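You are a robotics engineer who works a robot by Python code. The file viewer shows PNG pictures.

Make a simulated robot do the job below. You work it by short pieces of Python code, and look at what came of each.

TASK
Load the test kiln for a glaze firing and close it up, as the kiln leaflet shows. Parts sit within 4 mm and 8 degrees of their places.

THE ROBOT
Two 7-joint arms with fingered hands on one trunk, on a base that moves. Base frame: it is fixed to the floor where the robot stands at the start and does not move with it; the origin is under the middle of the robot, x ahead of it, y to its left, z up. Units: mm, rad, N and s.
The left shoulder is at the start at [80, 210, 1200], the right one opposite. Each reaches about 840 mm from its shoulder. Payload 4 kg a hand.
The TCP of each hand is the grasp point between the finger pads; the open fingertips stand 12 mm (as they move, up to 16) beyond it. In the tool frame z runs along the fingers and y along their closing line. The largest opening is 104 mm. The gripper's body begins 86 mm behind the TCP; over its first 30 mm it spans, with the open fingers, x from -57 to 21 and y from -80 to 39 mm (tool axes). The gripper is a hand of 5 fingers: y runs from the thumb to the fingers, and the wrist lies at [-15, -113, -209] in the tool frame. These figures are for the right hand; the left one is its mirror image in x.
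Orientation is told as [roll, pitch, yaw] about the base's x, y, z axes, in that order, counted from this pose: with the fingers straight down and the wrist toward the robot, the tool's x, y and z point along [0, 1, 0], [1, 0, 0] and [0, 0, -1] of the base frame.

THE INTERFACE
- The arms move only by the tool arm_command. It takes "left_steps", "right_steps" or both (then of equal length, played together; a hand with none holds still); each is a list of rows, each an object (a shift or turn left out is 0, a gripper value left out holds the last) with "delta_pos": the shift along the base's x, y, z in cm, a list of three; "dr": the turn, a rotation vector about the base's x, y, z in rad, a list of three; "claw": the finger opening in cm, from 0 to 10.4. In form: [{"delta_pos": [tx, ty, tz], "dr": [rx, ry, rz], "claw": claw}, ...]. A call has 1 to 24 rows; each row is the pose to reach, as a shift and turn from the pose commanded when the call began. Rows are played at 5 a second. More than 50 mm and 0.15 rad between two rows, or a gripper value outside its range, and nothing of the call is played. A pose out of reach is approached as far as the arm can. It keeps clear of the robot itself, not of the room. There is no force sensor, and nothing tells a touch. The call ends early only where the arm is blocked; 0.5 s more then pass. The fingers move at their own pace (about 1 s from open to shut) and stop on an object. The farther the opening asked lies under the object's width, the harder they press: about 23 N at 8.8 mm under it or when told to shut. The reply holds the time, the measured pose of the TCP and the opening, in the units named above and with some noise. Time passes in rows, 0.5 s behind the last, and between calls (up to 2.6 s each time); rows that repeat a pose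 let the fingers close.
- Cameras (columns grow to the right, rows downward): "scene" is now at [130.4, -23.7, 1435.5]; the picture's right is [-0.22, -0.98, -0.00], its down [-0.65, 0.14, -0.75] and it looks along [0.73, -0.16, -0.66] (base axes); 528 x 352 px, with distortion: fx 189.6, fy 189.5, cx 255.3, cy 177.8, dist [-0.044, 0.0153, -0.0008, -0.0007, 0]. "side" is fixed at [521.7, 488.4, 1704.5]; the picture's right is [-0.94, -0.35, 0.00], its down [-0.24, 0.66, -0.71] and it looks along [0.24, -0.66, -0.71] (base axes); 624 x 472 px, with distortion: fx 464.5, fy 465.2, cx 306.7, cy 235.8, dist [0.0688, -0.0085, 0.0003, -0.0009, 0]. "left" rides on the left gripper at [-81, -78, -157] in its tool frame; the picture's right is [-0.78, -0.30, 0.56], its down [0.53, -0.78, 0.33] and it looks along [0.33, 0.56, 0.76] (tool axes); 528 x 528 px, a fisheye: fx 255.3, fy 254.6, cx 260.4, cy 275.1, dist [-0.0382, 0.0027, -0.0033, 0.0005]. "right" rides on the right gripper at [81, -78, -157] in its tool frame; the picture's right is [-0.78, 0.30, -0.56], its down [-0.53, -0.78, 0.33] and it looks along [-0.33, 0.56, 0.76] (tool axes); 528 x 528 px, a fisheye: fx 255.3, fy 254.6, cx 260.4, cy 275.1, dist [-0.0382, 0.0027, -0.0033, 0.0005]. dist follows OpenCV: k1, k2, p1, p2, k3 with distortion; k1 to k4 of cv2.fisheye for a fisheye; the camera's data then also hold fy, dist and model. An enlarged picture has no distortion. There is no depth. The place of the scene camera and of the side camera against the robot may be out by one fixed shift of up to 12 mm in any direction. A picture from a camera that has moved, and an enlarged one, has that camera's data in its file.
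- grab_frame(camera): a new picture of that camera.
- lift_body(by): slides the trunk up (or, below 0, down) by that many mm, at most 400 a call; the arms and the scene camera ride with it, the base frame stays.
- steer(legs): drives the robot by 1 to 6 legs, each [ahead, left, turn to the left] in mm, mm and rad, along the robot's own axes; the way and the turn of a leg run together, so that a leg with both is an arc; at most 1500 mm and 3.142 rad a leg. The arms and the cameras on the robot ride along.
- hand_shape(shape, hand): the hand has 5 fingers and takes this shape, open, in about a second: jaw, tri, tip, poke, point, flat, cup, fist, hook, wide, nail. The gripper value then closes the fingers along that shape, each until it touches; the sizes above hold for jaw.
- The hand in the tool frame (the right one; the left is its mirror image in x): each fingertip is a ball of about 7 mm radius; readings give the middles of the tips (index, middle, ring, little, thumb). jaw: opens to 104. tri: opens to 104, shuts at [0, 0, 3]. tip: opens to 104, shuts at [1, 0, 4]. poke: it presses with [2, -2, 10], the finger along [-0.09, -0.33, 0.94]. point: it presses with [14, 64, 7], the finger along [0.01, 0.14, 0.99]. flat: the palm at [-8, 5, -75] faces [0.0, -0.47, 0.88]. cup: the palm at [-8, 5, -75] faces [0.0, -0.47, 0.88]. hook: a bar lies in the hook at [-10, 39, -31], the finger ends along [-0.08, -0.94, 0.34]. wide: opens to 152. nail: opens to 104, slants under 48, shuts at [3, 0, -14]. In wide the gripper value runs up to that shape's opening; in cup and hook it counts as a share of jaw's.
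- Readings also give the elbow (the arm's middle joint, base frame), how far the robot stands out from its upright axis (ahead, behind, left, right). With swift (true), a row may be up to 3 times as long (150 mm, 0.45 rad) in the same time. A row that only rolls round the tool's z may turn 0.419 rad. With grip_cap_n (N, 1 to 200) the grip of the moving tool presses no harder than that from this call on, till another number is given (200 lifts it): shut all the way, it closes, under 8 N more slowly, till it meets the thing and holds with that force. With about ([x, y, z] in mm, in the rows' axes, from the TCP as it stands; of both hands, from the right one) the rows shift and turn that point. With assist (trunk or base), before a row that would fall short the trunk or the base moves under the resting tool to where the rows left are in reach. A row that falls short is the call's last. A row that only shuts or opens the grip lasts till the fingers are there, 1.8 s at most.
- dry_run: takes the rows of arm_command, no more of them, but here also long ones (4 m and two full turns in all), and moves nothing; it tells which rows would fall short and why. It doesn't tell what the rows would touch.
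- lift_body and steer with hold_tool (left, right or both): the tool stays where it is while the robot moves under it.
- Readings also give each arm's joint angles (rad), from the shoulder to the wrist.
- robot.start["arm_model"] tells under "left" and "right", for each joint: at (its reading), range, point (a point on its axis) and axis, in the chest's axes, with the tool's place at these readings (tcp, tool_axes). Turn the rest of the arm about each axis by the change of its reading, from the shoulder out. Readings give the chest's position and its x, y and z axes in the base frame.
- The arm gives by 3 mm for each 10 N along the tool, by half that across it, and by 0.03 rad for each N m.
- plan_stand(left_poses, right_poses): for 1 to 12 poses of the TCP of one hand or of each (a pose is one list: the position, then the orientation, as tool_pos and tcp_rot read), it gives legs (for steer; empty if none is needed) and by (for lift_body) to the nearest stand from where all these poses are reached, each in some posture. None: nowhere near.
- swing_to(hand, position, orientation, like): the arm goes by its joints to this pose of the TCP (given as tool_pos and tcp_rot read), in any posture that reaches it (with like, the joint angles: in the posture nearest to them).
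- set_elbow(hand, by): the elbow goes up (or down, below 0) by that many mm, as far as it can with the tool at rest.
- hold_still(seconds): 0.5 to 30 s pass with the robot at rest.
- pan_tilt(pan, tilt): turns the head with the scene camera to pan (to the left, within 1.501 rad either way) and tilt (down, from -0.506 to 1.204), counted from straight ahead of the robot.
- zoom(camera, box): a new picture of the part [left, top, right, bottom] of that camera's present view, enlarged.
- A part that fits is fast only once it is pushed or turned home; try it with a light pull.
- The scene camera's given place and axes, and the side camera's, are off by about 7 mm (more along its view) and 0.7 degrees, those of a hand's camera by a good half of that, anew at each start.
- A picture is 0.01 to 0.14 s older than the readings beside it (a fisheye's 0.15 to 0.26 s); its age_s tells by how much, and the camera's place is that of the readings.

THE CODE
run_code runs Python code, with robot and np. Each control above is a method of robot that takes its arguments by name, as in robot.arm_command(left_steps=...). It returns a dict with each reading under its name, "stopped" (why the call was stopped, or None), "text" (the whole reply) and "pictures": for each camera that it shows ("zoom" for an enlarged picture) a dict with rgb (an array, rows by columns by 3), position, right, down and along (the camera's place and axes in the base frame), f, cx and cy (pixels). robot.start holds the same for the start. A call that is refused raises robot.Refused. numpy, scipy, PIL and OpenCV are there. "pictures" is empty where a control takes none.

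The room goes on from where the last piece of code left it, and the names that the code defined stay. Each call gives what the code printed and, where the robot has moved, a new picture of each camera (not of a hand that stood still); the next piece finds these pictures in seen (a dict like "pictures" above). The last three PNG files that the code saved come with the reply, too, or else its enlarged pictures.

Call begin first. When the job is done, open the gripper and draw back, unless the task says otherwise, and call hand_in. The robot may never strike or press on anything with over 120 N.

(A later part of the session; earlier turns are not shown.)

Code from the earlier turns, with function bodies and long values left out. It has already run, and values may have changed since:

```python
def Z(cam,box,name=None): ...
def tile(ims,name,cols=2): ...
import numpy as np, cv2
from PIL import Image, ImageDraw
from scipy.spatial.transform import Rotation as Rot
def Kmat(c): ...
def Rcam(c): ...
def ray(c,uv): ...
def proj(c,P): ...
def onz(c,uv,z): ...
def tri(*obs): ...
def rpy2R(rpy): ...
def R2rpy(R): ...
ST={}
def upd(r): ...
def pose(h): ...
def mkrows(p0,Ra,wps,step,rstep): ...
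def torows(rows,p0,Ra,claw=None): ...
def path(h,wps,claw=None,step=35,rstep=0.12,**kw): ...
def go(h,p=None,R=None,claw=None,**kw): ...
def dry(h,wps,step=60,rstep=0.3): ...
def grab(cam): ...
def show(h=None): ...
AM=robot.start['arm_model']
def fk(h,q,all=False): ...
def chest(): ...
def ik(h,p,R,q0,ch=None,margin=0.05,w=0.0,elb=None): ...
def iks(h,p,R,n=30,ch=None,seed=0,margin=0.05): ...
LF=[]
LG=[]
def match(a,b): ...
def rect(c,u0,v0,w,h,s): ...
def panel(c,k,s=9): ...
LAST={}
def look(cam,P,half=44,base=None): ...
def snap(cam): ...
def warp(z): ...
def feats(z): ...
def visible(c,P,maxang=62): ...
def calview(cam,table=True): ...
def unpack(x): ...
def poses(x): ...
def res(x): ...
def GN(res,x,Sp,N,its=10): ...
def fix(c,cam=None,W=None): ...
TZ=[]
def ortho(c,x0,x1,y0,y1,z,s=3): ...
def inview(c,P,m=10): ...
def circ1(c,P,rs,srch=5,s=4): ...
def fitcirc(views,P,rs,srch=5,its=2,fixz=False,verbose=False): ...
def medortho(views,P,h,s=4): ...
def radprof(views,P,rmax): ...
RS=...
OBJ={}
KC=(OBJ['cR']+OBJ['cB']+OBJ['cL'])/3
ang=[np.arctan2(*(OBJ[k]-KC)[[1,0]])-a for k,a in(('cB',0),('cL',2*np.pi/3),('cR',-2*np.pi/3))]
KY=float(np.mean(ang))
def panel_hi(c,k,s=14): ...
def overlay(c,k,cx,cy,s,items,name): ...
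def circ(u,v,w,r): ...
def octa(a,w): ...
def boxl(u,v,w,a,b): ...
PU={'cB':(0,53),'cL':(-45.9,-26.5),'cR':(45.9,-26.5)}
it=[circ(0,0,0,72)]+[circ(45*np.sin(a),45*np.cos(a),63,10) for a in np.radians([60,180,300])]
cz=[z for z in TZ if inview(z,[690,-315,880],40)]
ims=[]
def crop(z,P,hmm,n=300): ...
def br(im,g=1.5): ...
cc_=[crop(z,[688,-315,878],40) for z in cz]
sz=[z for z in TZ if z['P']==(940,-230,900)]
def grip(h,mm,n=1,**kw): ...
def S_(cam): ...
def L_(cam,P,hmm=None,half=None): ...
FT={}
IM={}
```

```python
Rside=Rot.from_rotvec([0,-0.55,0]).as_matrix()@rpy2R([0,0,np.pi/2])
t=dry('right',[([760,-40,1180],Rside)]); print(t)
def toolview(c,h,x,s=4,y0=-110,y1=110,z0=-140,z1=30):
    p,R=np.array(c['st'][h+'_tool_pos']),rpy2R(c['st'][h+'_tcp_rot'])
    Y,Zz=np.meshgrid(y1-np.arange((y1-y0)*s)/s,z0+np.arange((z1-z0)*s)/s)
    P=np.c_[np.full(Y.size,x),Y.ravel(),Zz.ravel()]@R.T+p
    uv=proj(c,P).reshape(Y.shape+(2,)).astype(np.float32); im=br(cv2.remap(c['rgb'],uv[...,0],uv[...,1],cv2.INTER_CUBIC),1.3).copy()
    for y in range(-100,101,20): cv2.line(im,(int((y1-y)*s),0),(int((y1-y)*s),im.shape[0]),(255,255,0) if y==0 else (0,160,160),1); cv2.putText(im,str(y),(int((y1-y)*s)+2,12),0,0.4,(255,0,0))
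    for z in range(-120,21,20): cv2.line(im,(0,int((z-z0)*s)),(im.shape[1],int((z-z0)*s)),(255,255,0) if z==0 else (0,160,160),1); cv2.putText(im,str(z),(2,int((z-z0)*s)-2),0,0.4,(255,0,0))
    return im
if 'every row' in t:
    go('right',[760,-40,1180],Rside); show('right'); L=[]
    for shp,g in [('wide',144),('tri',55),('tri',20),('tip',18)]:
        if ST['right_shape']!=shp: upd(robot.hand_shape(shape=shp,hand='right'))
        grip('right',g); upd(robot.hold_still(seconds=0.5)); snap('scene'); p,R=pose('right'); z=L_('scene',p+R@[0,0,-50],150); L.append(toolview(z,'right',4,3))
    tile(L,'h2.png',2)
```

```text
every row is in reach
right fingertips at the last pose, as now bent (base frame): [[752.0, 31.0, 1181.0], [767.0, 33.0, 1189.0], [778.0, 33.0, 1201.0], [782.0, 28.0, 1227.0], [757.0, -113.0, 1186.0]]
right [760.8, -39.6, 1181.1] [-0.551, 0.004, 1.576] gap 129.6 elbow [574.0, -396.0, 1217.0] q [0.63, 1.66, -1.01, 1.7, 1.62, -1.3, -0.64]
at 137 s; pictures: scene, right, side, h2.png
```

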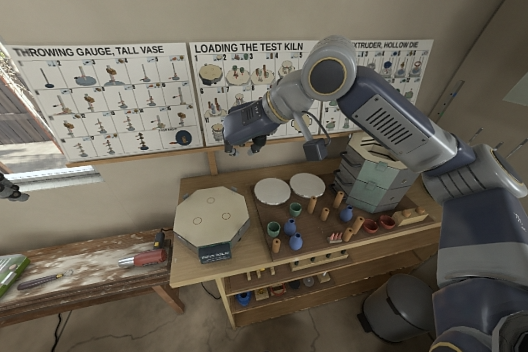

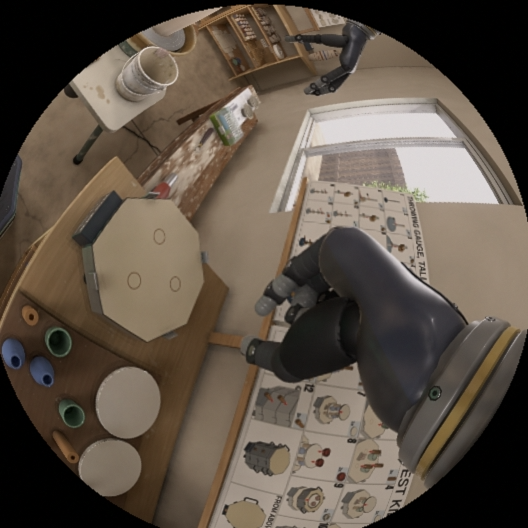

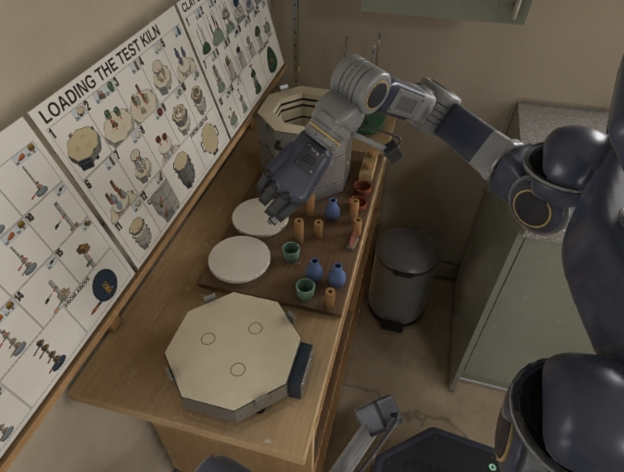

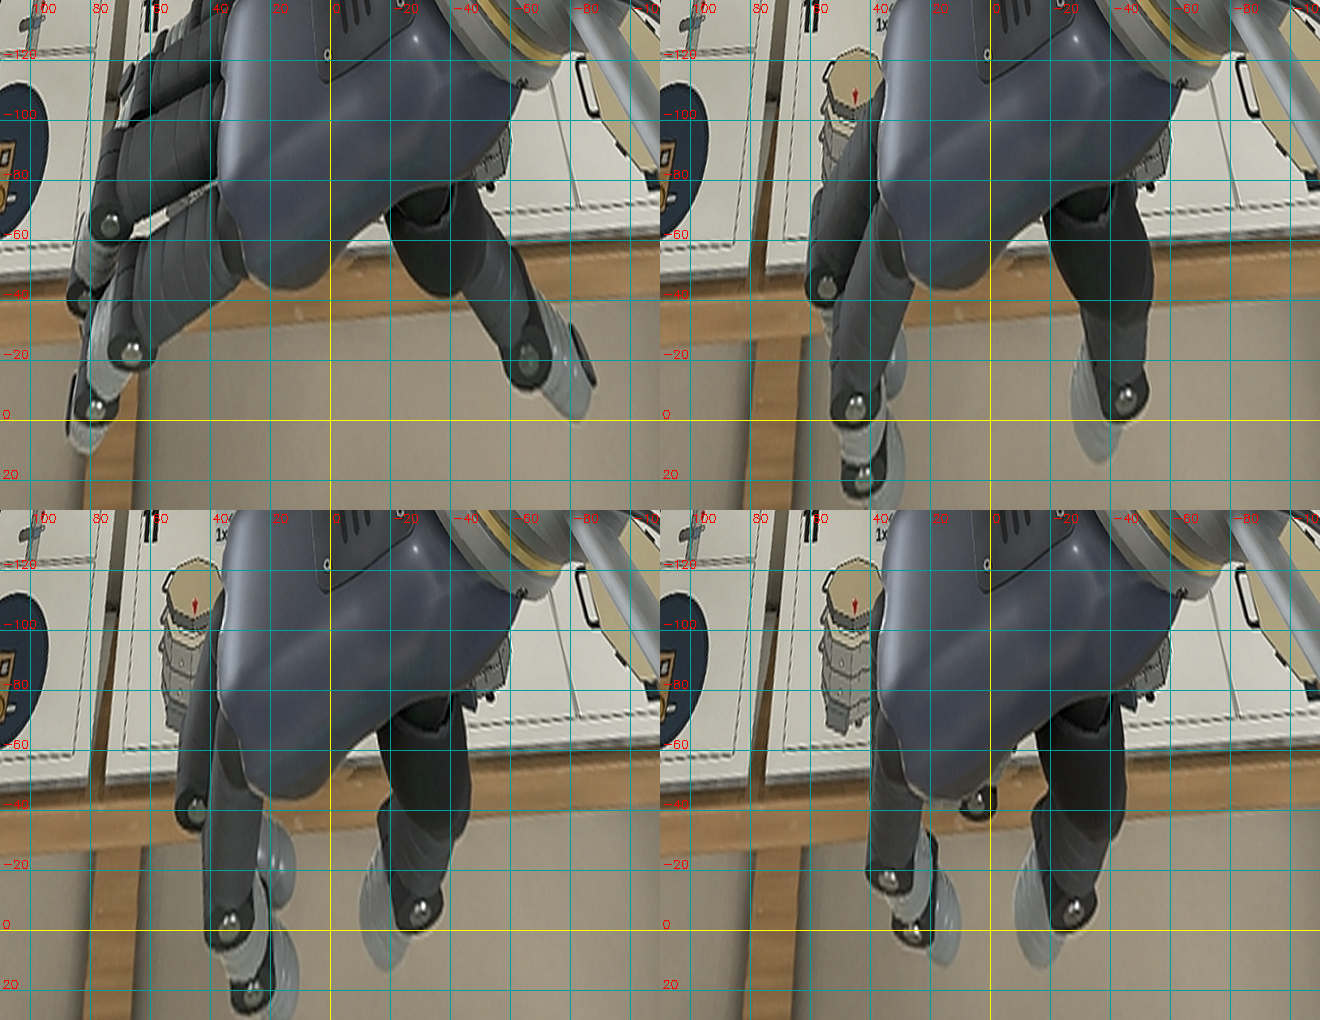

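```python
Rside=Rot.from_rotvec([0,0.45,0]).as_matrix()@rpy2R([0,0,np.pi/2])
t=dry('right',[([690,-40,1200],Rside)]); print(t)
if 'every row' in t:
    go('right',[690,-40,1200],Rside); show('right'); L=[]
    for shp,g in [('wide',144),('tri',55),('tri',20),('tip',18)]:
        if ST['right_shape']!=shp: upd(robot.hand_shape(shape=shp,hand='right'))
        grip('right',g); upd(robot.hold_still(seconds=0.5)); snap('scene'); p,R=pose('right'); z=L_('scene',p+R@[0,0,-50],150); L.append(toolview(z,'right',4,3))
    tile(L,'h3.png',2)
```

```text
every row is in reach
right fingertips at the last pose, as now bent (base frame): [[687.0, -24.0, 1196.0], [717.0, -44.0, 1238.0], [735.0, -47.0, 1238.0], [748.0, -48.0, 1240.0], [688.0, -57.0, 1197.0]]
right [689.1, -39.2, 1199.0] [0.451, 0.002, 1.57] gap 17.9 elbow [612.0, -338.0, 1223.0] q [0.39, 1.67, -1.01, 1.12, 2.19, -1.83, -0.37]
at 150 s; pictures: scene, right, side, h3.png
```

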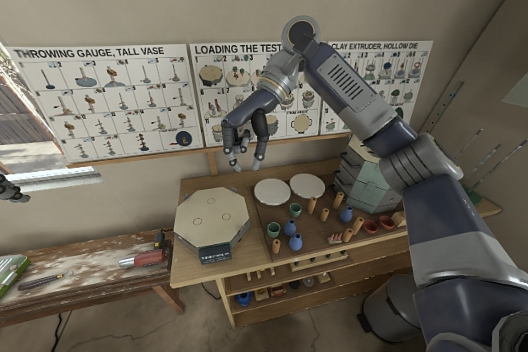

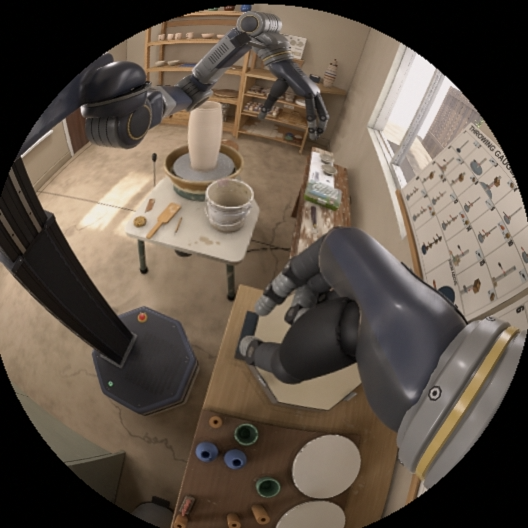

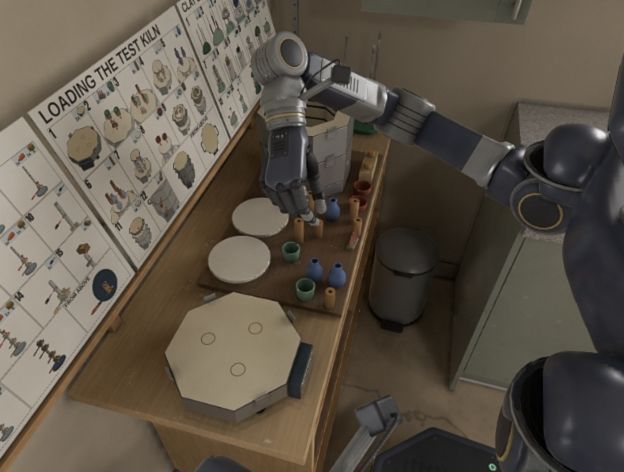

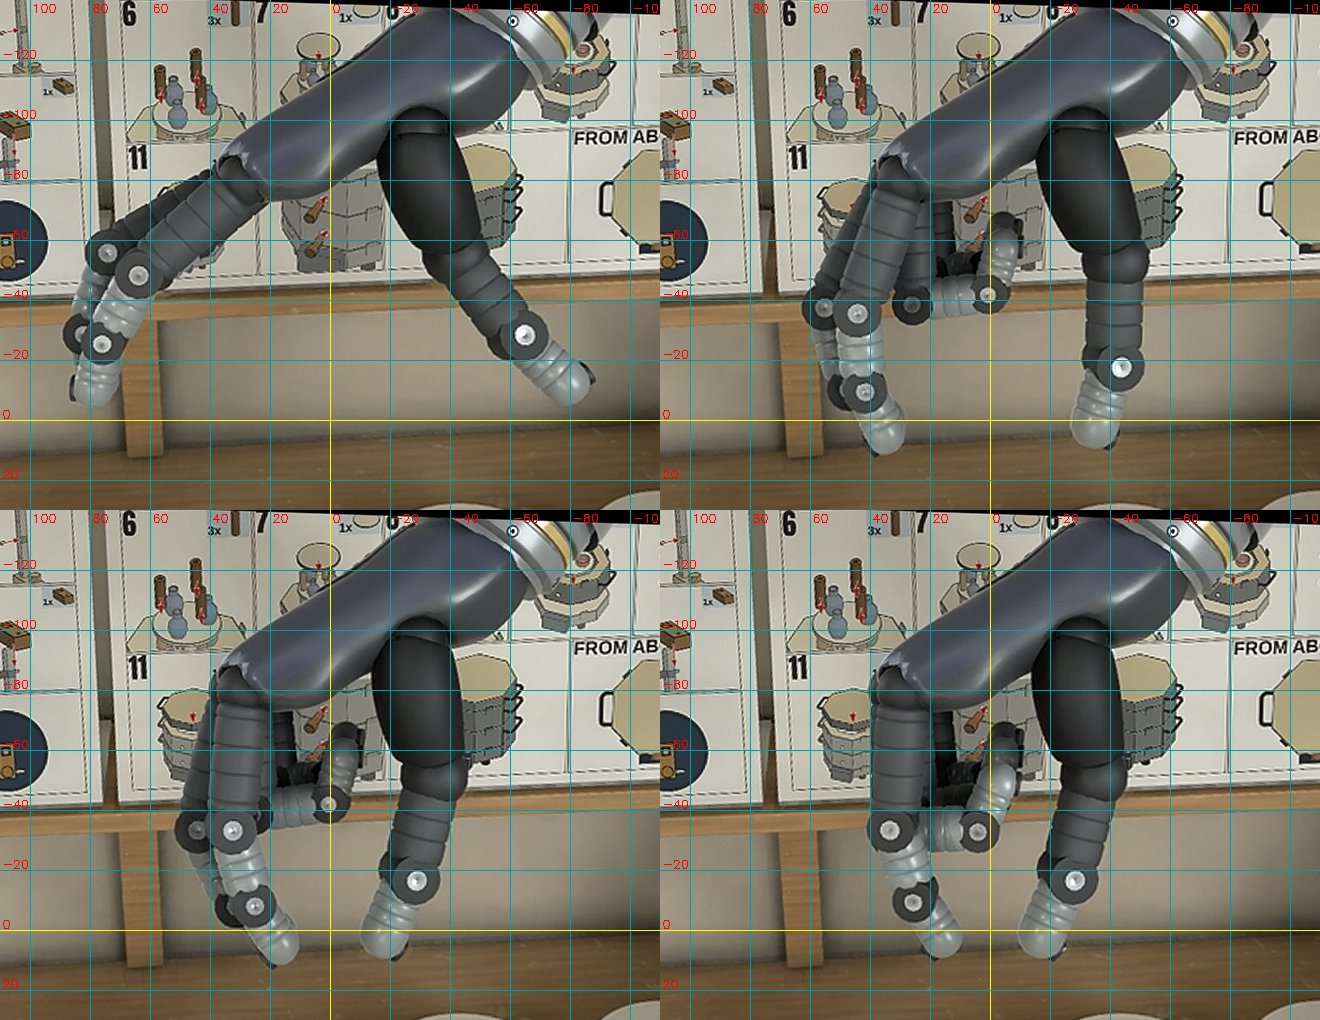

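```python
go('right',[600,-330,1180],rpy2R([0,0,0.2])); show('right')
A=[]
for i in range(16):
    upd(robot.hold_still(seconds=0.5)); A.append(np.r_[ST['t'],ST['right_tool_pos'],np.array(ST['right_tcp_rot'])*1000,ST['left_tool_pos'],ST['chest position']])
A=np.array(A); print(A); print(A.std(0))
rz=[z for z in TZ if inview(z,[880,-555,1072],20)]
print([(z['v'],z['cam']) for z in rz])
Image.fromarray(br(medortho(rz,[880,-555,1072],180,3))).save('r1.png')
```

```text
right [598.9, -330.9, 1180.6] [0.002, 0.004, 0.198] gap 18.1 elbow [300.0, -504.0, 1202.0] q [1.66, 1.63, -0.73, 2.0, 1.86, -1.67, 0.28]
[[ 153.2  598.3 -330.2 1180.4    0.     4.   198.   619.9  379.7 1178.8  262.     0.  1198.9]
 [ 153.7  598.1 -330.2 1180.5    0.     4.   198.   619.7  379.7 1178.9  262.     0.  1198.9]
 [ 154.2  598.2 -330.2 1180.5    0.     4.   198.   619.8  379.7 1178.9  262.1    0.  1198.9]
 [ 154.8  598.2 -330.2 1180.5    2.     4.   198.   619.8  379.7 1178.9  262.1    0.  1198.9]
 [ 155.3  598.2 -330.1 1180.5    2.     4.   198.   619.8  379.7 1178.9  262.1    0.  1198.9]
 [ 155.8  598.2 -330.2 1180.5    2.     4.   198.   619.8  379.7 1178.9  262.1    0.  1198.9]
 [ 156.3  598.2 -330.2 1180.5    0.     4.   198.   619.8  379.7 1178.9  262.1    0.  1198.9]
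 [ 156.8  598.2 -330.2 1180.5    2.     4.   198.   619.8  379.7 1178.9  262.1    0.  1198.9]
 [ 157.3  598.2 -330.2 1180.5    0.     4.   198.   619.8  379.7 1178.9  262.1    0.  1198.9]
 [ 157.8  598.2 -330.2 1180.5    2.     4.   198.   619.8  379.7 1178.9  262.1    0.  1198.9]
 [ 158.3  598.2 -330.2 1180.5    2.     4.   198.   619.8  379.7 1178.9  262.1    0.  1198.9]
 [ 158.8  598.2 -330.2 1180.5    2.     4.   198.   619.8  379.7 1178.9  262.1    0.  1198.9]
 [ 159.3  598.2 -330.2 1180.5    2.     4.   198.   619.8  379.7 1178.9  262.1    0.  1198.9]
 [ 159.8  598.2 -330.2 1180.5    0.     4.   198.   619.8  379.7 1178.9  262.1    0.  1198.9]
 [ 160.4  598.2 -330.2 1180.5    0.     4.   198.   619.8  379.7 1178.9  262.1    0.  1198.9]
 [ 160.9  598.2 -330.2 1180.5    0.     4.   198.   619.8  379.7 1178.9  262.1    0.  1198.9]]
[2.4 0.  0.  0.  1.  0.  0.  0.  0.  0.  0.  0.  0. ]
[(0, 'right'), (1, 'scene'), (2, 'side'), (5, 'right'), (6, 'right'), (8, 'right'), (9, 'right'), (10, 'right'), (10, 'right'), (10, 'right'), (11, 'right'), (13, 'left'), (13, 'left'), (14, 'left'), (14, 'left'), (17, 'left'), (17, 'left'), (17, 'left'), (19, 'left'), (19, 'left'), (19, 'left'), (20, 'left'), (22, 'side'), (23, 'scene'), (25, 'scene'), (26, 'scene')]
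at 161 s; pictures: scene, right, side, r1.png
```

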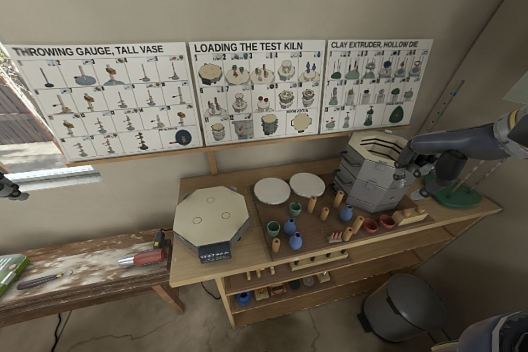

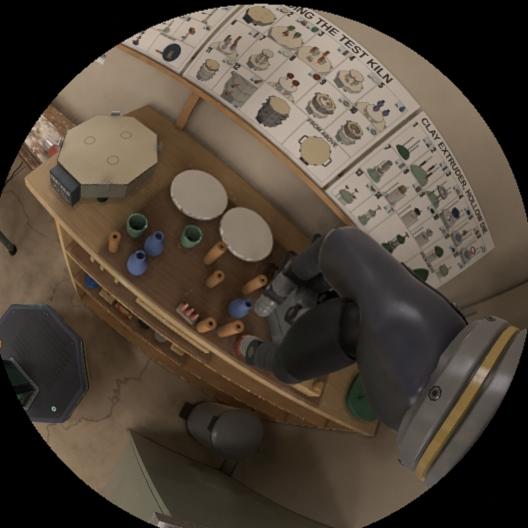

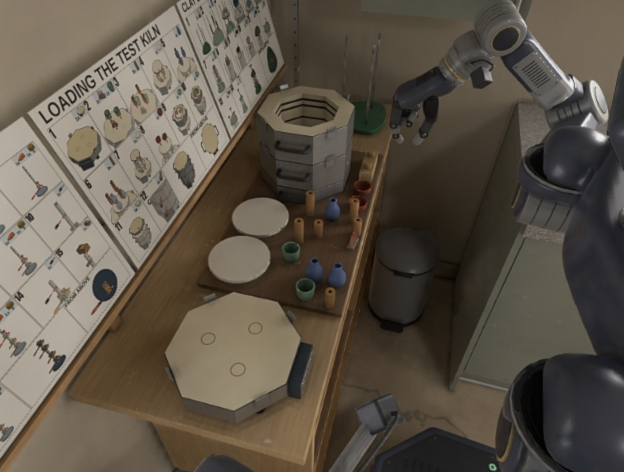

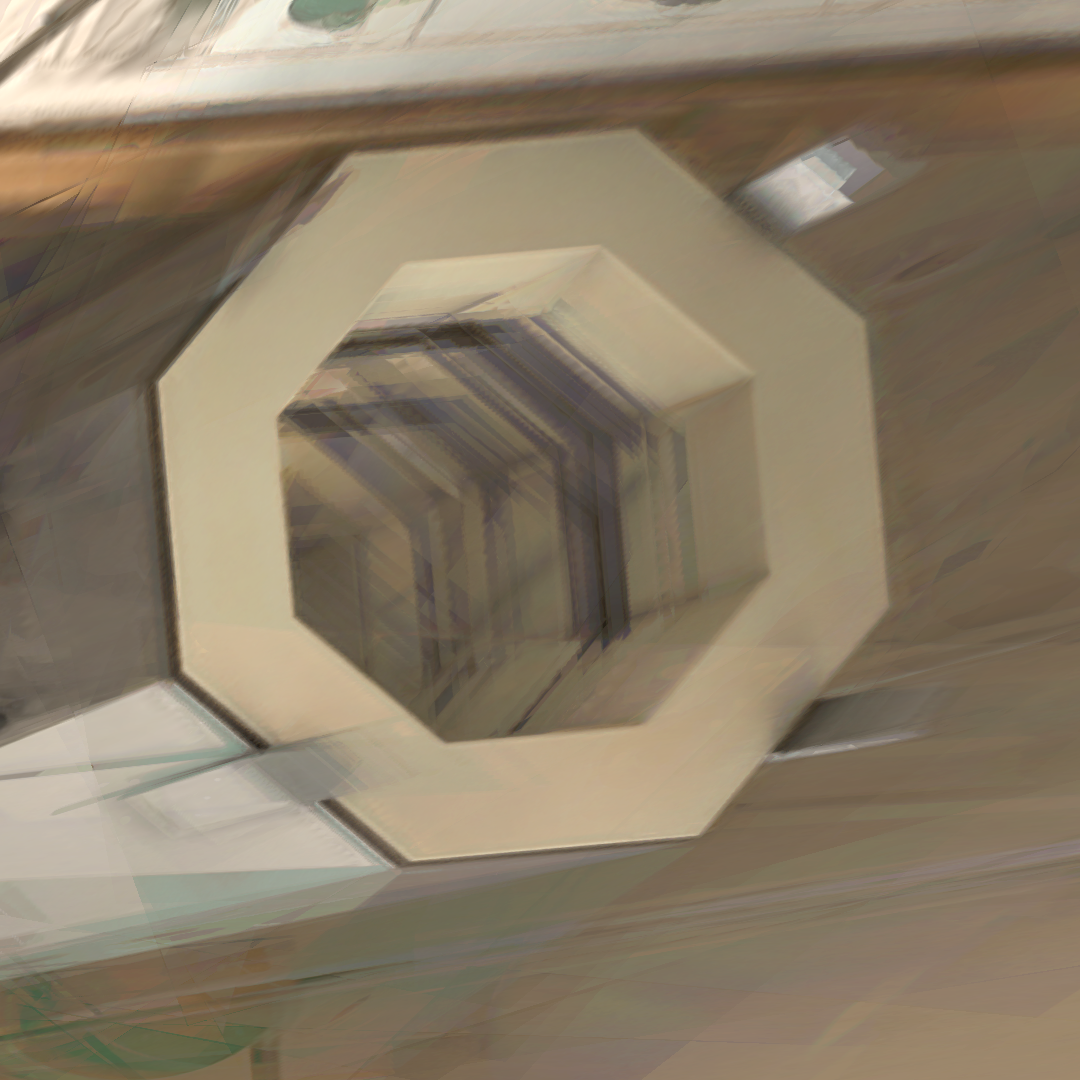

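```python
x,y,hd=ST['robot x, y, heading']
r=upd(robot.steer(legs=[[300-x,-80-y,0]])); print(ST['robot x, y, heading'],ST['chest position']); show()
lib6=r'''
ZB=860.0
PROF={'s':[(0,11),(48.7,11)],'l':[(0,11),(72.8,11)],'c':[(0,13),(16,19.5),(39.5,21)],'b':[(0,13),(6,20),(14,24.5),(23,25)],
      'v':[(0,12),(12,18),(24,21),(38,19),(50,9),(63.2,10)],'sh':[(0,72),(10,72)],'p':[(0,11),(16,11)],'k':[(0,4.5),(44,2)]}
def sd_rev(P,c,prof):
    # c = centre of the foot
    r=np.hypot(P[:,0]-c[0],P[:,1]-c[1]); z=P[:,2]-c[2]
    poly=np.array([(0,prof[0][0])]+[(b,a) for a,b in prof]+[(0,prof[-1][0])],float); Q=np.c_[r,z]; d=np.full(len(P),1e9)
    for a,b in zip(poly[:-1],poly[1:]):
        t=np.clip((Q-a)@(b-a)/((b-a)@(b-a)),0,1); d=np.minimum(d,np.linalg.norm(Q-a-t[:,None]*(b-a),axis=1))
    pz,pr=np.array(prof,float).T
    ins=(z>pz[0])&(z<pz[-1])&(r<np.interp(z,pz,pr)); return np.where(ins,-d,d)
def Rz(a): return Rot.from_rotvec([0,0,a]).as_matrix()
def sd_box(P,c,half,yaw):
    q=np.abs((P-c)@Rz(yaw))-half; return np.linalg.norm(np.maximum(q,0),axis=1)+np.minimum(q.max(1),0)
def sd_oct(P,c,a,z0,z1,yaw):
    Q=(P-[c[0],c[1],0])@Rz(yaw); t=np.arange(8)*np.pi/4; d=(Q[:,:2]@np.array([np.cos(t),np.sin(t)])).max(1)-a
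    dz=np.maximum(z0-P[:,2],P[:,2]-z1); return np.hypot(np.maximum(d,0),np.maximum(dz,0))+np.minimum(np.maximum(d,dz),0)
def handsph(h,shape,g):
    S=[]
    def cap(a,b,ra,rb,n=4):
        for t in np.linspace(0,1,n): S.append(np.r_[np.array(a)*(1-t)+np.array(b)*t,ra*(1-t)+rb*t])
    def fing(xt,xb,dd,dp,dz=0):
        T=(xt,g/2+7,4+dz); D=(xt*.8+xb*.2,g/2+15+dd,-9+dz); Pp=((xt+xb)/2,25+0.345*g+dp,-35+dz); M=(xb,30,-80)
        cap(T,D,7,8,3); cap(D,Pp,8,8.5); cap(Pp,M,8.5,10,5)
    def curl(x,z): cap((x,27,z),(x,2,z-3),8.5,8.5); cap((x,27,z),(x,28,-82),8.5,10); cap((x,2,z-3),(x,-5,z-22),8,7,3)
    if shape=='wide':
        k=(g-144)/2
        for x,dz in((6,0),(-11,0),(-27,-4),(-44,-21)):
            cap((x,79+k,-10.5+dz-k),(x,80+k,-27+dz-k),7,8,3); cap((x,80+k,-27+dz-k),(x,72+k,-52+dz/2-k),8,8.5); cap((x,72+k,-52+dz/2-k),(x,32,-80),8.5,10,5)
        cap((0,-79-k,-11-k),(0,-62-k,-28-k),8,10); cap((0,-62-k,-28-k),(0,-42,-54),10,12); cap((0,-42,-54),(3,-28,-90),13,17)
    else:
        if shape=='tip': fing(0,12,0,0); curl(-10,-30); curl(-28,-38); curl(-45,-48)
        elif shape=='tri': fing(9,13,0,0); fing(-9,-9,6,11); curl(-28,-38); curl(-45,-48)
        else: fing(6,13,0,0); fing(-11,-9,6,11); fing(-27,-29,6,9,-4); fing(-43,-48,0,0,-16)
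        I=(0,-(17.5+0.43*g),-17); M=(0,-(28.5+0.23*g),-52)
        cap((0,-(g/2+8),2.5),I,8,10,3); cap(I,M,10,12); cap(M,(3,-28,-90),13,17)
    for x in(8,-15,-42): cap((x,22,-88),(x*0.6-5,-55,-125),15,24,5)
    S.append([-15,-72,-143,40]); S.append([-15,-92,-176,42]); S.append([-15,-113,-209,55]); S.append([88,-88,-172,34]); cap((88,-95,-175),(10,-90,-165),15,15)
    S=np.array(S,float)
    if h=='left': S[:,0]*=-1
    return S
WORLD={}
def clear(S,p,R,skip=(),extra=None):
    P=S[:,:3]@R.T+p; r=S[:,3]
    if extra is not None: P=np.vstack([P,extra[:,:3]]); r=np.r_[r,extra[:,3]]
    best=(1e9,None)
    for k,o in WORLD.items():
        if k in skip: continue
        d=(o[0](P,*o[1:])-r).min()
        if d<best[0]: best=(round(float(d),1),k)
    return best
def armsph(pts):
    return np.array([np.r_[pts[3]*(1-t)+pts[5]*t,58] for t in np.linspace(0,1,6)]+[np.r_[pts[3]*(1-t)+pts[1]*t,62] for t in np.linspace(0,1,5)])
def put(k,foot): WORLD[k]=(sd_rev,np.array(foot,float),PROF[k.rstrip('0123456789')])
def K(u,v,w=0): return KC+Rz(KY)@np.array([v,-u,w])
QN={'right':np.array([0.7,1.45,-1.15,1.7,1.1,-1.5,0.7]),'left':np.array([0.7,1.45,-1.15,1.7,1.1,-1.5,0.7])}
def scan(h,shape,g,p,skip=(),yaws=range(-90,136,15),tilt=None):
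    S=handsph(h,shape,g); rg=np.array(AM[h]['range']); out=[]
    for a in yaws:
        R=rpy2R([0,0,np.radians(a)]); q,e,pts=ik(h,p,R,QN[h]); mg=np.min(np.r_[q-rg[:,0],rg[:,1]-q])
        if e>1.5: continue
        c=min(clear(S,np.array(p)+[0,0,dz],R,skip,armsph(pts)+[0,0,dz,0]) for dz in(0,8,16,30,50))
        out.append(f'{a}:{c[0]}{c[1]}'+('!' if mg<0.15 or q[3]<0.6 else ''))
    return ' '.join(out)
'''
open('lib6.py','w').write(lib6); exec(lib6)
for k in ['s1','s2','s3','l1','l2','l3','v1','v2','v3','c1','c2','b1','b2']: put(k,[*OBJ[k][:2],ZB])
for k in ['sh1','sh2']: put(k,[*OBJ[k][:2],881.5])
for k in ['p1','p2']: put(k,[*OBJ[k][:2],897])
CONE=np.array([688.7,-319.5,ZB]); CONEY=-0.035
def putcone(c,yaw):
    WORLD['cone']=(sd_box,np.array(c)+[0,0,6],np.array([9,22,6]),yaw)
    for i in(-1,0,1): put(f'k{i+1}',np.array(c)+Rz(yaw)@[0,13*i,0])
putcone(CONE,CONEY)
RC=np.array([895,-549.3]); WORLD['stack']=(sd_oct,RC,126,860,1088,0.083)
WORLD['handles']=(sd_box,np.r_[RC,960],np.array([46,156,100]),0.083)
WORLD['block']=(sd_box,np.array([728,-625,878]),np.array([18,55,19]),0.083)
WORLD['kiln']=(sd_oct,KC[:2],120,850,920,KY)
for i in range(4): a=KY+np.pi/4+i*np.pi/2; WORLD[f'tab{i}']=(sd_box,np.r_[KC[:2]+125*np.array([np.cos(a),np.sin(a)]),920],np.array([5,13,15]),a)
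WORLD['ledge']=(sd_box,np.array([1055,0,1250.]),np.array([100,800,225]),0.083)
GZ={'s':38,'l':62,'c':30,'b':17,'v':57}; GO={'s':34,'l':34,'c':54,'b':61,'v':32}
for k in ['c1','c2','s1','s2','s3']:
    for h in['right','left']: print(k,h,scan(h,'tri',GO[k[0]],[*OBJ[k][:2],ZB+GZ[k[0]]+3.5],skip=(k,)))
for h in['right','left']: print('cone',h,scan(h,'tri',30,CONE+[0,0,12],skip=('cone',),yaws=[-2]))
```

```text
[293.9, -84.6, -0.004] [297.2, -84.2, 1198.3]
left [655.2, 296.3, 1178.9] [0.0, -0.002, -0.207] gap 103.7 elbow [364.0, 426.0, 1168.0] q [1.57, 1.52, -0.71, 1.85, 1.72, -1.77, 0.11]
right [634.2, -415.3, 1180.2] [0.002, 0.004, 0.198] gap 18.1 elbow [336.0, -593.0, 1202.0] q [1.66, 1.63, -0.73, 2.0, 1.86, -1.67, 0.28]
c1 right -90:-11.7v1! -75:-13.1v1! -60:-5.8v1! -45:2.0v1! -30:5.1v1! -15:-0.7s1 0:-2.6s1 15:3.2s1 30:12.8s1 45:10.2v1 60:0.8v1 75:-6.1v1 90:-8.3v1 105:-4.9v1 120:2.9v1 135:9.2s1
c1 left -90:-9.8v1 -75:-10.4v1 -60:-5.1v1 -45:4.0v1 -30:7.3s1 -15:-0.7s1 0:-2.6s1 15:3.2s1 30:12.8s1! 45:10.2v1! 60:0.8v1! 75:-6.1v1! 90:-8.3v1! 105:-4.9v1! 135:10.6s1!
c2 right -90:-5.8l1! -75:-12.8l1! -60:-0.6l1! -45:3.1l1 -30:0.2l1 -15:1.4l1 0:4.1l1 15:5.0sh1 30:3.5sh1 45:2.4sh1 60:4.6sh1 75:3.4l1 90:-1.7l1 105:0.7l1 120:8.8l1 135:13.5v1
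c2 left -90:-10.7l1 -75:-3.1l1 -60:0.6l1 -45:10.7l1 -30:16.4v1 -15:11.0sh1 0:4.9sh1 15:2.5sh1 30:3.4sh1 45:5.0sh1 60:6.9sh1!
s1 right -75:1.2v2! -60:5.7v2! -45:5.5c1! -30:2.1c1! -15:2.1c1! 0:0.7c1 15:-0.5c1 30:2.1c1 45:8.1c1 60:15.8c1 75:12.5v2 90:10.4v2 105:11.3v2 120:14.9v2 135:13.4c1
s1 left -90:2.6v2 -75:8.8v2 -60:9.3v2 -45:4.6c1 -30:0.2c1 -15:-0.3c1 0:2.9c1 15:1.7c1! 30:3.6c1! 45:8.5c1! 60:15.3c1! 75:12.5v2! 90:10.4v2!
s2 right -90:14.8v3! -75:16.6v3! -60:21.6l2! -45:18.3l2 -30:22.2l2 -15:15.8l1 0:6.3l1 15:-1.4l1 30:-3.4l1 45:-8.2l1 60:-10.9l1 75:-2.8stack 90:-22.4stack 105:-33.0stack 120:-29.3stack 135:-23.3stack!
s2 left -90:16.6l1 -75:15.3l1 -60:10.4l1 -45:8.3l1 -30:5.6l1 -15:0.4l1 0:-1.2l1 15:-3.1l1 30:-11.8l1!
s3 right -90:-8.2l3! -75:-10.6l3! -60:-12.3l3! -45:-14.3l3 -30:-3.8l3 -15:-1.8l3 0:-1.4l3 15:1.5l3 30:3.1l3 45:2.7k0 60:-4.0k0 75:-7.2k0 90:-0.8k0 105:-7.5l3 120:-10.6stack! 135:-12.7stack!
s3 left -90:-7.7k0 -75:-16.4l3 -60:-8.3l3 -45:-11.1l3 -30:-5.5l3 -15:3.7l3 0:12.8l3 15:15.6k0 30:9.3k0!
cone right -2:-4.0s3
cone left -2:7.4k2
at 163 s; pictures: scene, right, left, side
```

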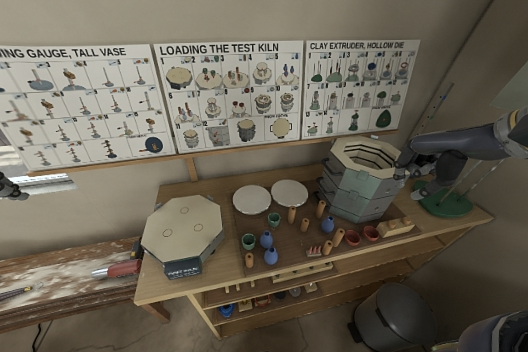

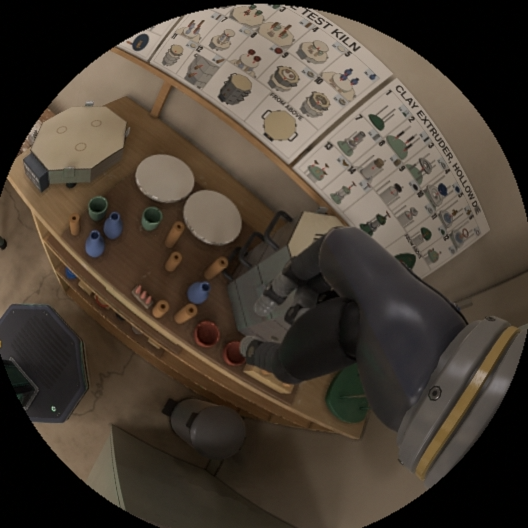

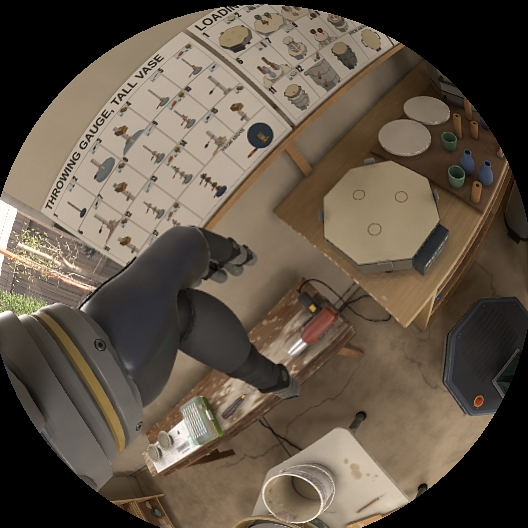

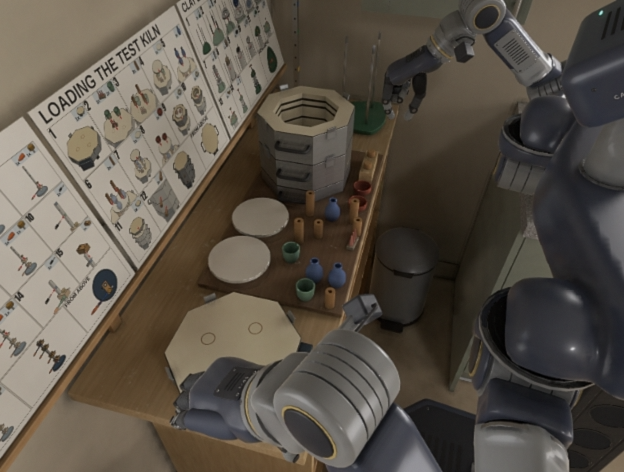

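```python
def hp(im):
    g=im.astype(np.float32).mean(2); return cv2.GaussianBlur(g,(0,0),1.5)-cv2.GaussianBlur(g,(0,0),8)
vs=[z for z in TZ if all(inview(z,[x,y,860],3) for x in(700,780) for y in(-290,-235))]
for zz in np.arange(856,865,1.0):
    L=np.array([np.clip(hp(ortho(z,700,780,-290,-235,zz,3)),-1.5,1.5) for z in vs]); print(zz,round(float(np.median(L,0).std()),3),end='; ')
print()
go('right',[520,-580,1200],rpy2R([0,0,0]))
upd(robot.hand_shape(shape='tri',hand='left')); upd(robot.hand_shape(shape='tri',hand='right'))
Rc=rpy2R([0,0,CONEY])
wp=[([700,0,1080],rpy2R([0,0,-0.2])),(CONE+[0,0,160],Rc),(CONE+[0,0,85],Rc)]
print(dry('left',wp+[(CONE+[0,0,12],Rc)]))
path('left',wp,claw=32); show()
```

```text
856.0 0.502; 857.0 0.53; 858.0 0.559; 859.0 0.584; 860.0 0.601; 861.0 0.603; 862.0 0.59; 863.0 0.571; 864.0 0.552; 
every row is in reach
left fingertips at the last pose, as now bent (base frame): [[747.0, -331.0, 869.0], [749.0, -314.0, 868.0], [684.0, -296.0, 927.0], [683.0, -285.0, 934.0], [630.0, -319.0, 870.0]]
left [689.5, -320.9, 943.8] [0.003, 0.003, -0.037] gap 32.6 elbow [639.0, -10.0, 1200.0] q [-0.54, 1.57, -1.72, 1.2, 0.99, -1.53, 1.76]
right [542.2, -549.9, 1195.7] [-0.001, 0.004, 0.037] gap 94.8 elbow [282.0, -576.0, 1144.0] q [1.86, 1.45, -0.49, 1.77, 1.78, -2.01, -0.06]
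at 171 s; pictures: scene, right, left, side
```

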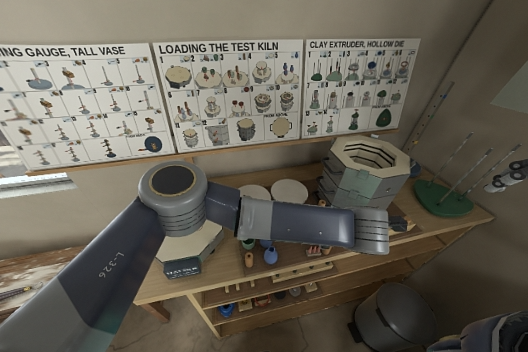

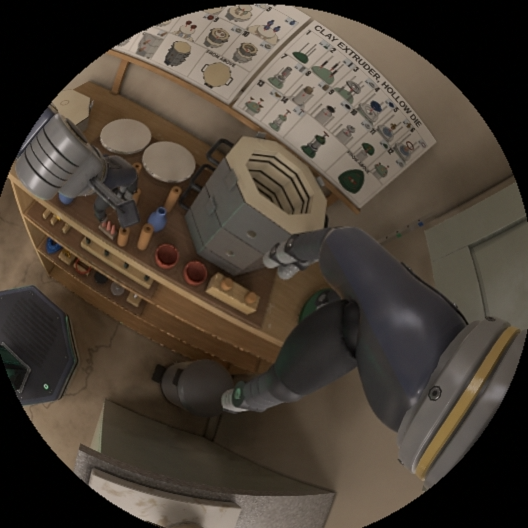

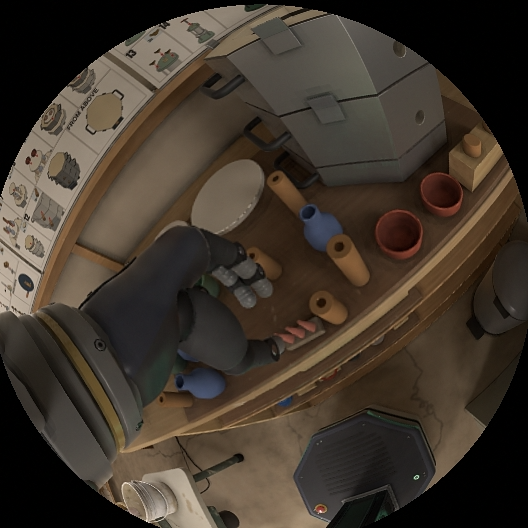

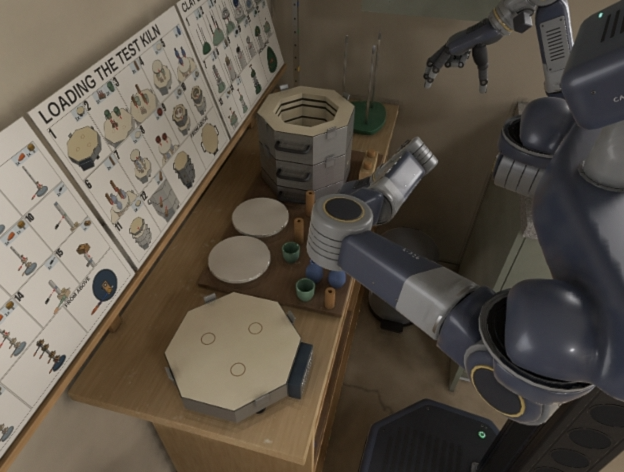

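```python
ZB=860.5
def rsof(k): return RS.get(k) or RS[k.rstrip('0123456789')]
def locerr(h,keys,verbose=True,keep=None):
    # true minus read position of the hand, from landmarks seen by its camera
    c=S_(h); A=np.eye(3)*0.05; b=np.zeros(3); out=[]
    for k in keys:
        if not visible(c,OBJ[k],55): continue
        z=L_(h,OBJ[k],half=44 if max(rsof(k))<30 else 110); Q,q=circ1(z,OBJ[k],rsof(k),5)
        if keep is not None: keep.append(z)
        d=Q-z['position']; d/=np.linalg.norm(d); out.append((k,OBJ[k]-Q,q,np.eye(3)-np.outer(d,d)))
    good=[o for o in out if o[2]>1.25 and np.linalg.norm(o[1])<4.5]
    for k,e,q,M in good: A+=M; b+=M@e
    E=np.linalg.solve(A,b)
    if verbose: print(h,'landmarks',[(k,np.round(e[:2],1).tolist(),round(float(q),2)) for k,e,q,M in out],'->',E)
    return E
upd(robot.hold_still(seconds=0.5)); show('left')
E=locerr('left',['s3','l3','v3','l2','b1'])
go('left',CONE+[0,0,45]-E,Rc,step=15); upd(robot.hold_still(seconds=0.5)); show('left')
E=locerr('left',['s3','l3','v3','l2','b1'])
a=L_('left',CONE+[0,0,20],60); snap('right'); b=L_('right',CONE+[0,0,20],70)
tile([br(a),br(b)],'v1.png')
```

```text
left [689.6, -320.9, 943.9] [0.005, 0.004, -0.035] gap 32.6 elbow [639.0, -10.0, 1200.0] q [-0.54, 1.57, -1.72, 1.2, 0.99, -1.53, 1.76]
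left landmarks [('s3', [0.7, -0.7], 3.34), ('l3', [0.6, -0.8], 3.32), ('v3', [0.8, -0.7], 2.33), ('l2', [1.0, -0.7], 2.89), ('b1', [0.7, -0.9], 1.86)] -> [ 0.5 -0.8  0.3]
left [687.6, -319.7, 906.3] [-0.005, -0.003, -0.037] gap 32.6 elbow [642.0, -9.0, 1180.0] q [-0.54, 1.48, -1.77, 1.19, 0.91, -1.47, 1.81]
left landmarks [('s3', [-0.5, 0.0], 2.95), ('l3', [-0.4, 0.1], 3.01), ('v3', [-0.9, -0.1], 2.33), ('l2', [-0.9, -0.1], 2.56), ('b1', [-0.5, 0.1], 1.96)] -> [-0.3  0.  -0.4]
at 176 s; pictures: scene, left, side, v1.png
```

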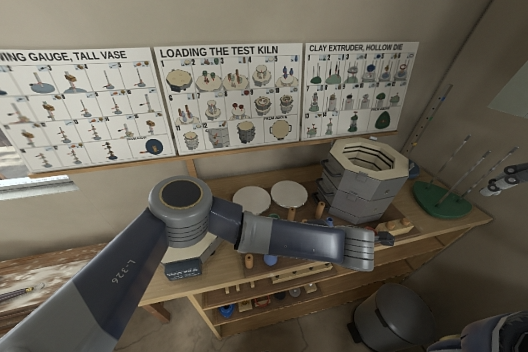

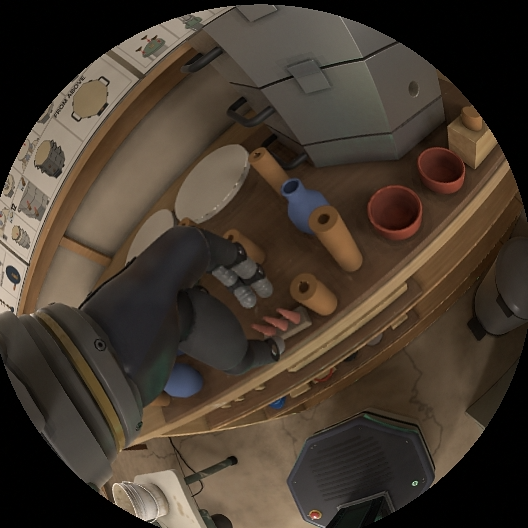

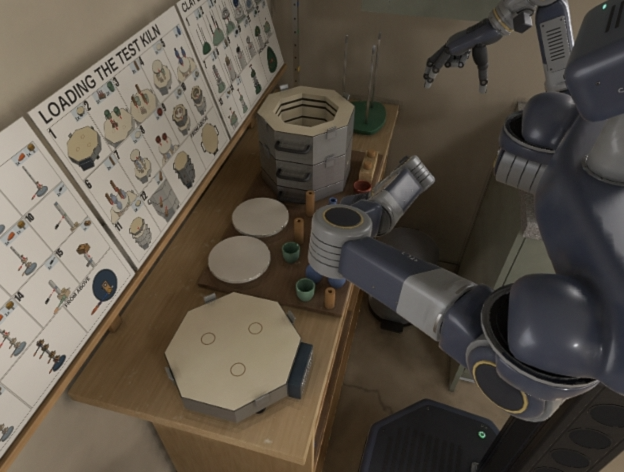

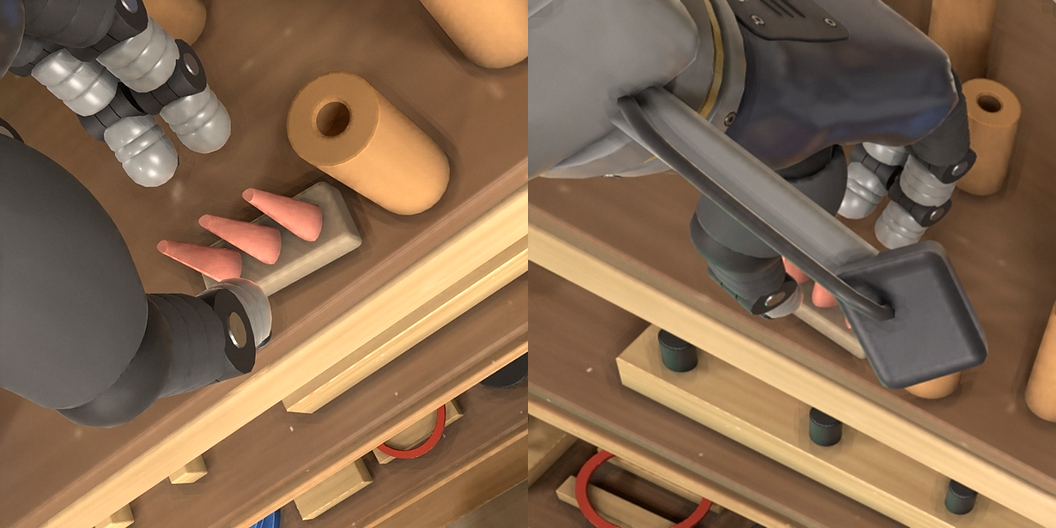

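```python
go('left',CONE+[0,0,12]-E*[1,1,0],Rc,step=8); upd(robot.hold_still(seconds=0.5)); show('left')
grip('left',0,4,grip_cap_n=7); upd(robot.hold_still(seconds=0.5)); show('left'); print(ST['left_fingertips'])
pg,Rg=pose('left')
snap('left'); a=L_('left',CONE+[0,0,20],60)
go('left',pg+[0,0,24],Rg,step=8); go('left',pg+[0,0,110],Rg,step=25); upd(robot.hold_still(seconds=0.5)); show('left')
snap('left'); b=L_('left',pose('left')[0]+[0,0,8],60)
tile([br(a),br(b)],'v2.png')
```

```text
left [689.7, -319.1, 873.9] [-0.006, -0.008, -0.035] gap 32.7 elbow [635.0, -12.0, 1159.0] q [-0.56, 1.41, -1.79, 1.14, 0.85, -1.42, 1.83]
left [690.0, -319.7, 874.4] [0.004, -0.003, -0.033] gap 11.5 elbow [635.0, -15.0, 1162.0] q [-0.56, 1.41, -1.78, 1.13, 0.86, -1.43, 1.82]
[[-8.6, 12.1, 4.0], [8.6, 11.7, 4.1], [23.6, -6.8, -63.0], [35.9, -6.7, -67.5], [-0.1, -15.4, 2.7]]
left [687.8, -320.4, 984.7] [0.005, 0.0, -0.034] gap 11.5 elbow [644.0, -6.0, 1220.0] q [-0.53, 1.63, -1.67, 1.21, 1.02, -1.59, 1.72]
at 185 s; pictures: scene, left, side, v2.png
```

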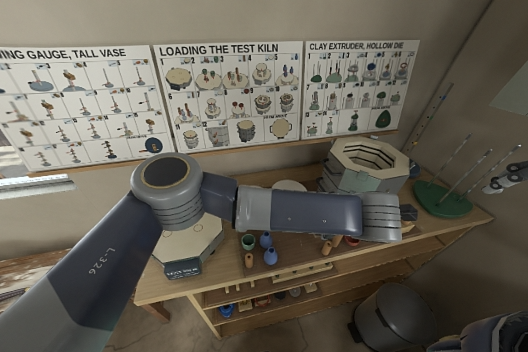

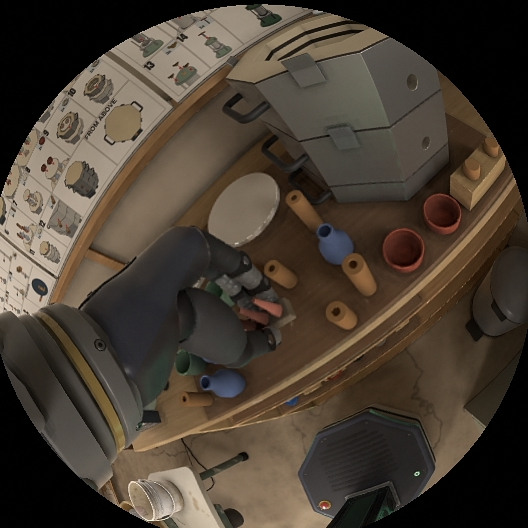

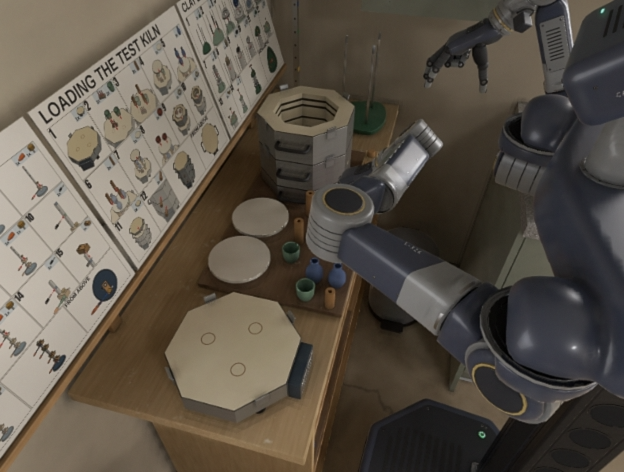

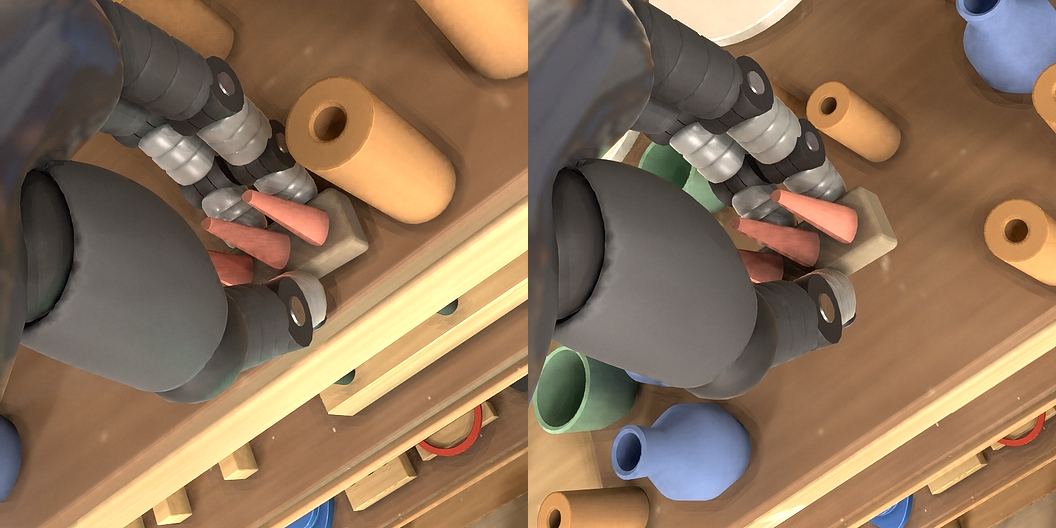

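```python
def intool(c,h,uv,ztool):
    p,R=np.array(c['st'][h+'_tool_pos']),rpy2R(c['st'][h+'_tcp_rot'])
    o=R.T@(c['position']-p); d=R.T@ray(c,uv); return o+d*(ztool-o[2])/d[2]
print(intool(b,'left',(776-528,194),-(903.5-874)),intool(b,'left',(734-528,222),-(903.5-874)))
Rk=rpy2R([0,0,KY]); T=K(0,-52)
wp=[([700,-200,1010],Rc),(T+[0,0,80],Rk),(T+[0,0,25],Rk)]
print(dry('left',wp))
path('left',wp,step=25); upd(robot.hold_still(seconds=0.5)); show('left')
E=locerr('left',['cR','cB','cL'])
a=L_('left',T+[0,0,20],70); snap('side'); b=L_('side',T+[0,0,20],70); snap('scene'); c=L_('scene',T+[0,0,20],70)
tile([br(a),br(b),br(c)],'v3.png',3)
```

```text
[-11.    1.6 -29.5] [  2.5   1.5 -29.5]
every row is in reach
left fingertips at the last pose, as now bent (base frame): [[777.0, 61.0, 941.0], [776.0, 79.0, 940.0], [758.0, 94.0, 1010.0], [756.0, 105.0, 1014.0], [748.0, 67.0, 941.0]]
left [763.9, 68.3, 944.0] [-0.003, -0.009, 0.081] gap 11.6 elbow [566.0, 360.0, 1206.0] q [0.82, 1.56, -1.78, 2.03, 0.8, -1.26, 1.47]
left landmarks [('cR', [-0.1, -0.2], 3.62), ('cB', [-0.7, -0.3], 3.33), ('cL', [-0.3, -0.7], 1.32)] -> [ 0.2  0.  -0.8]
at 193 s; pictures: scene, left, side, v3.png
```

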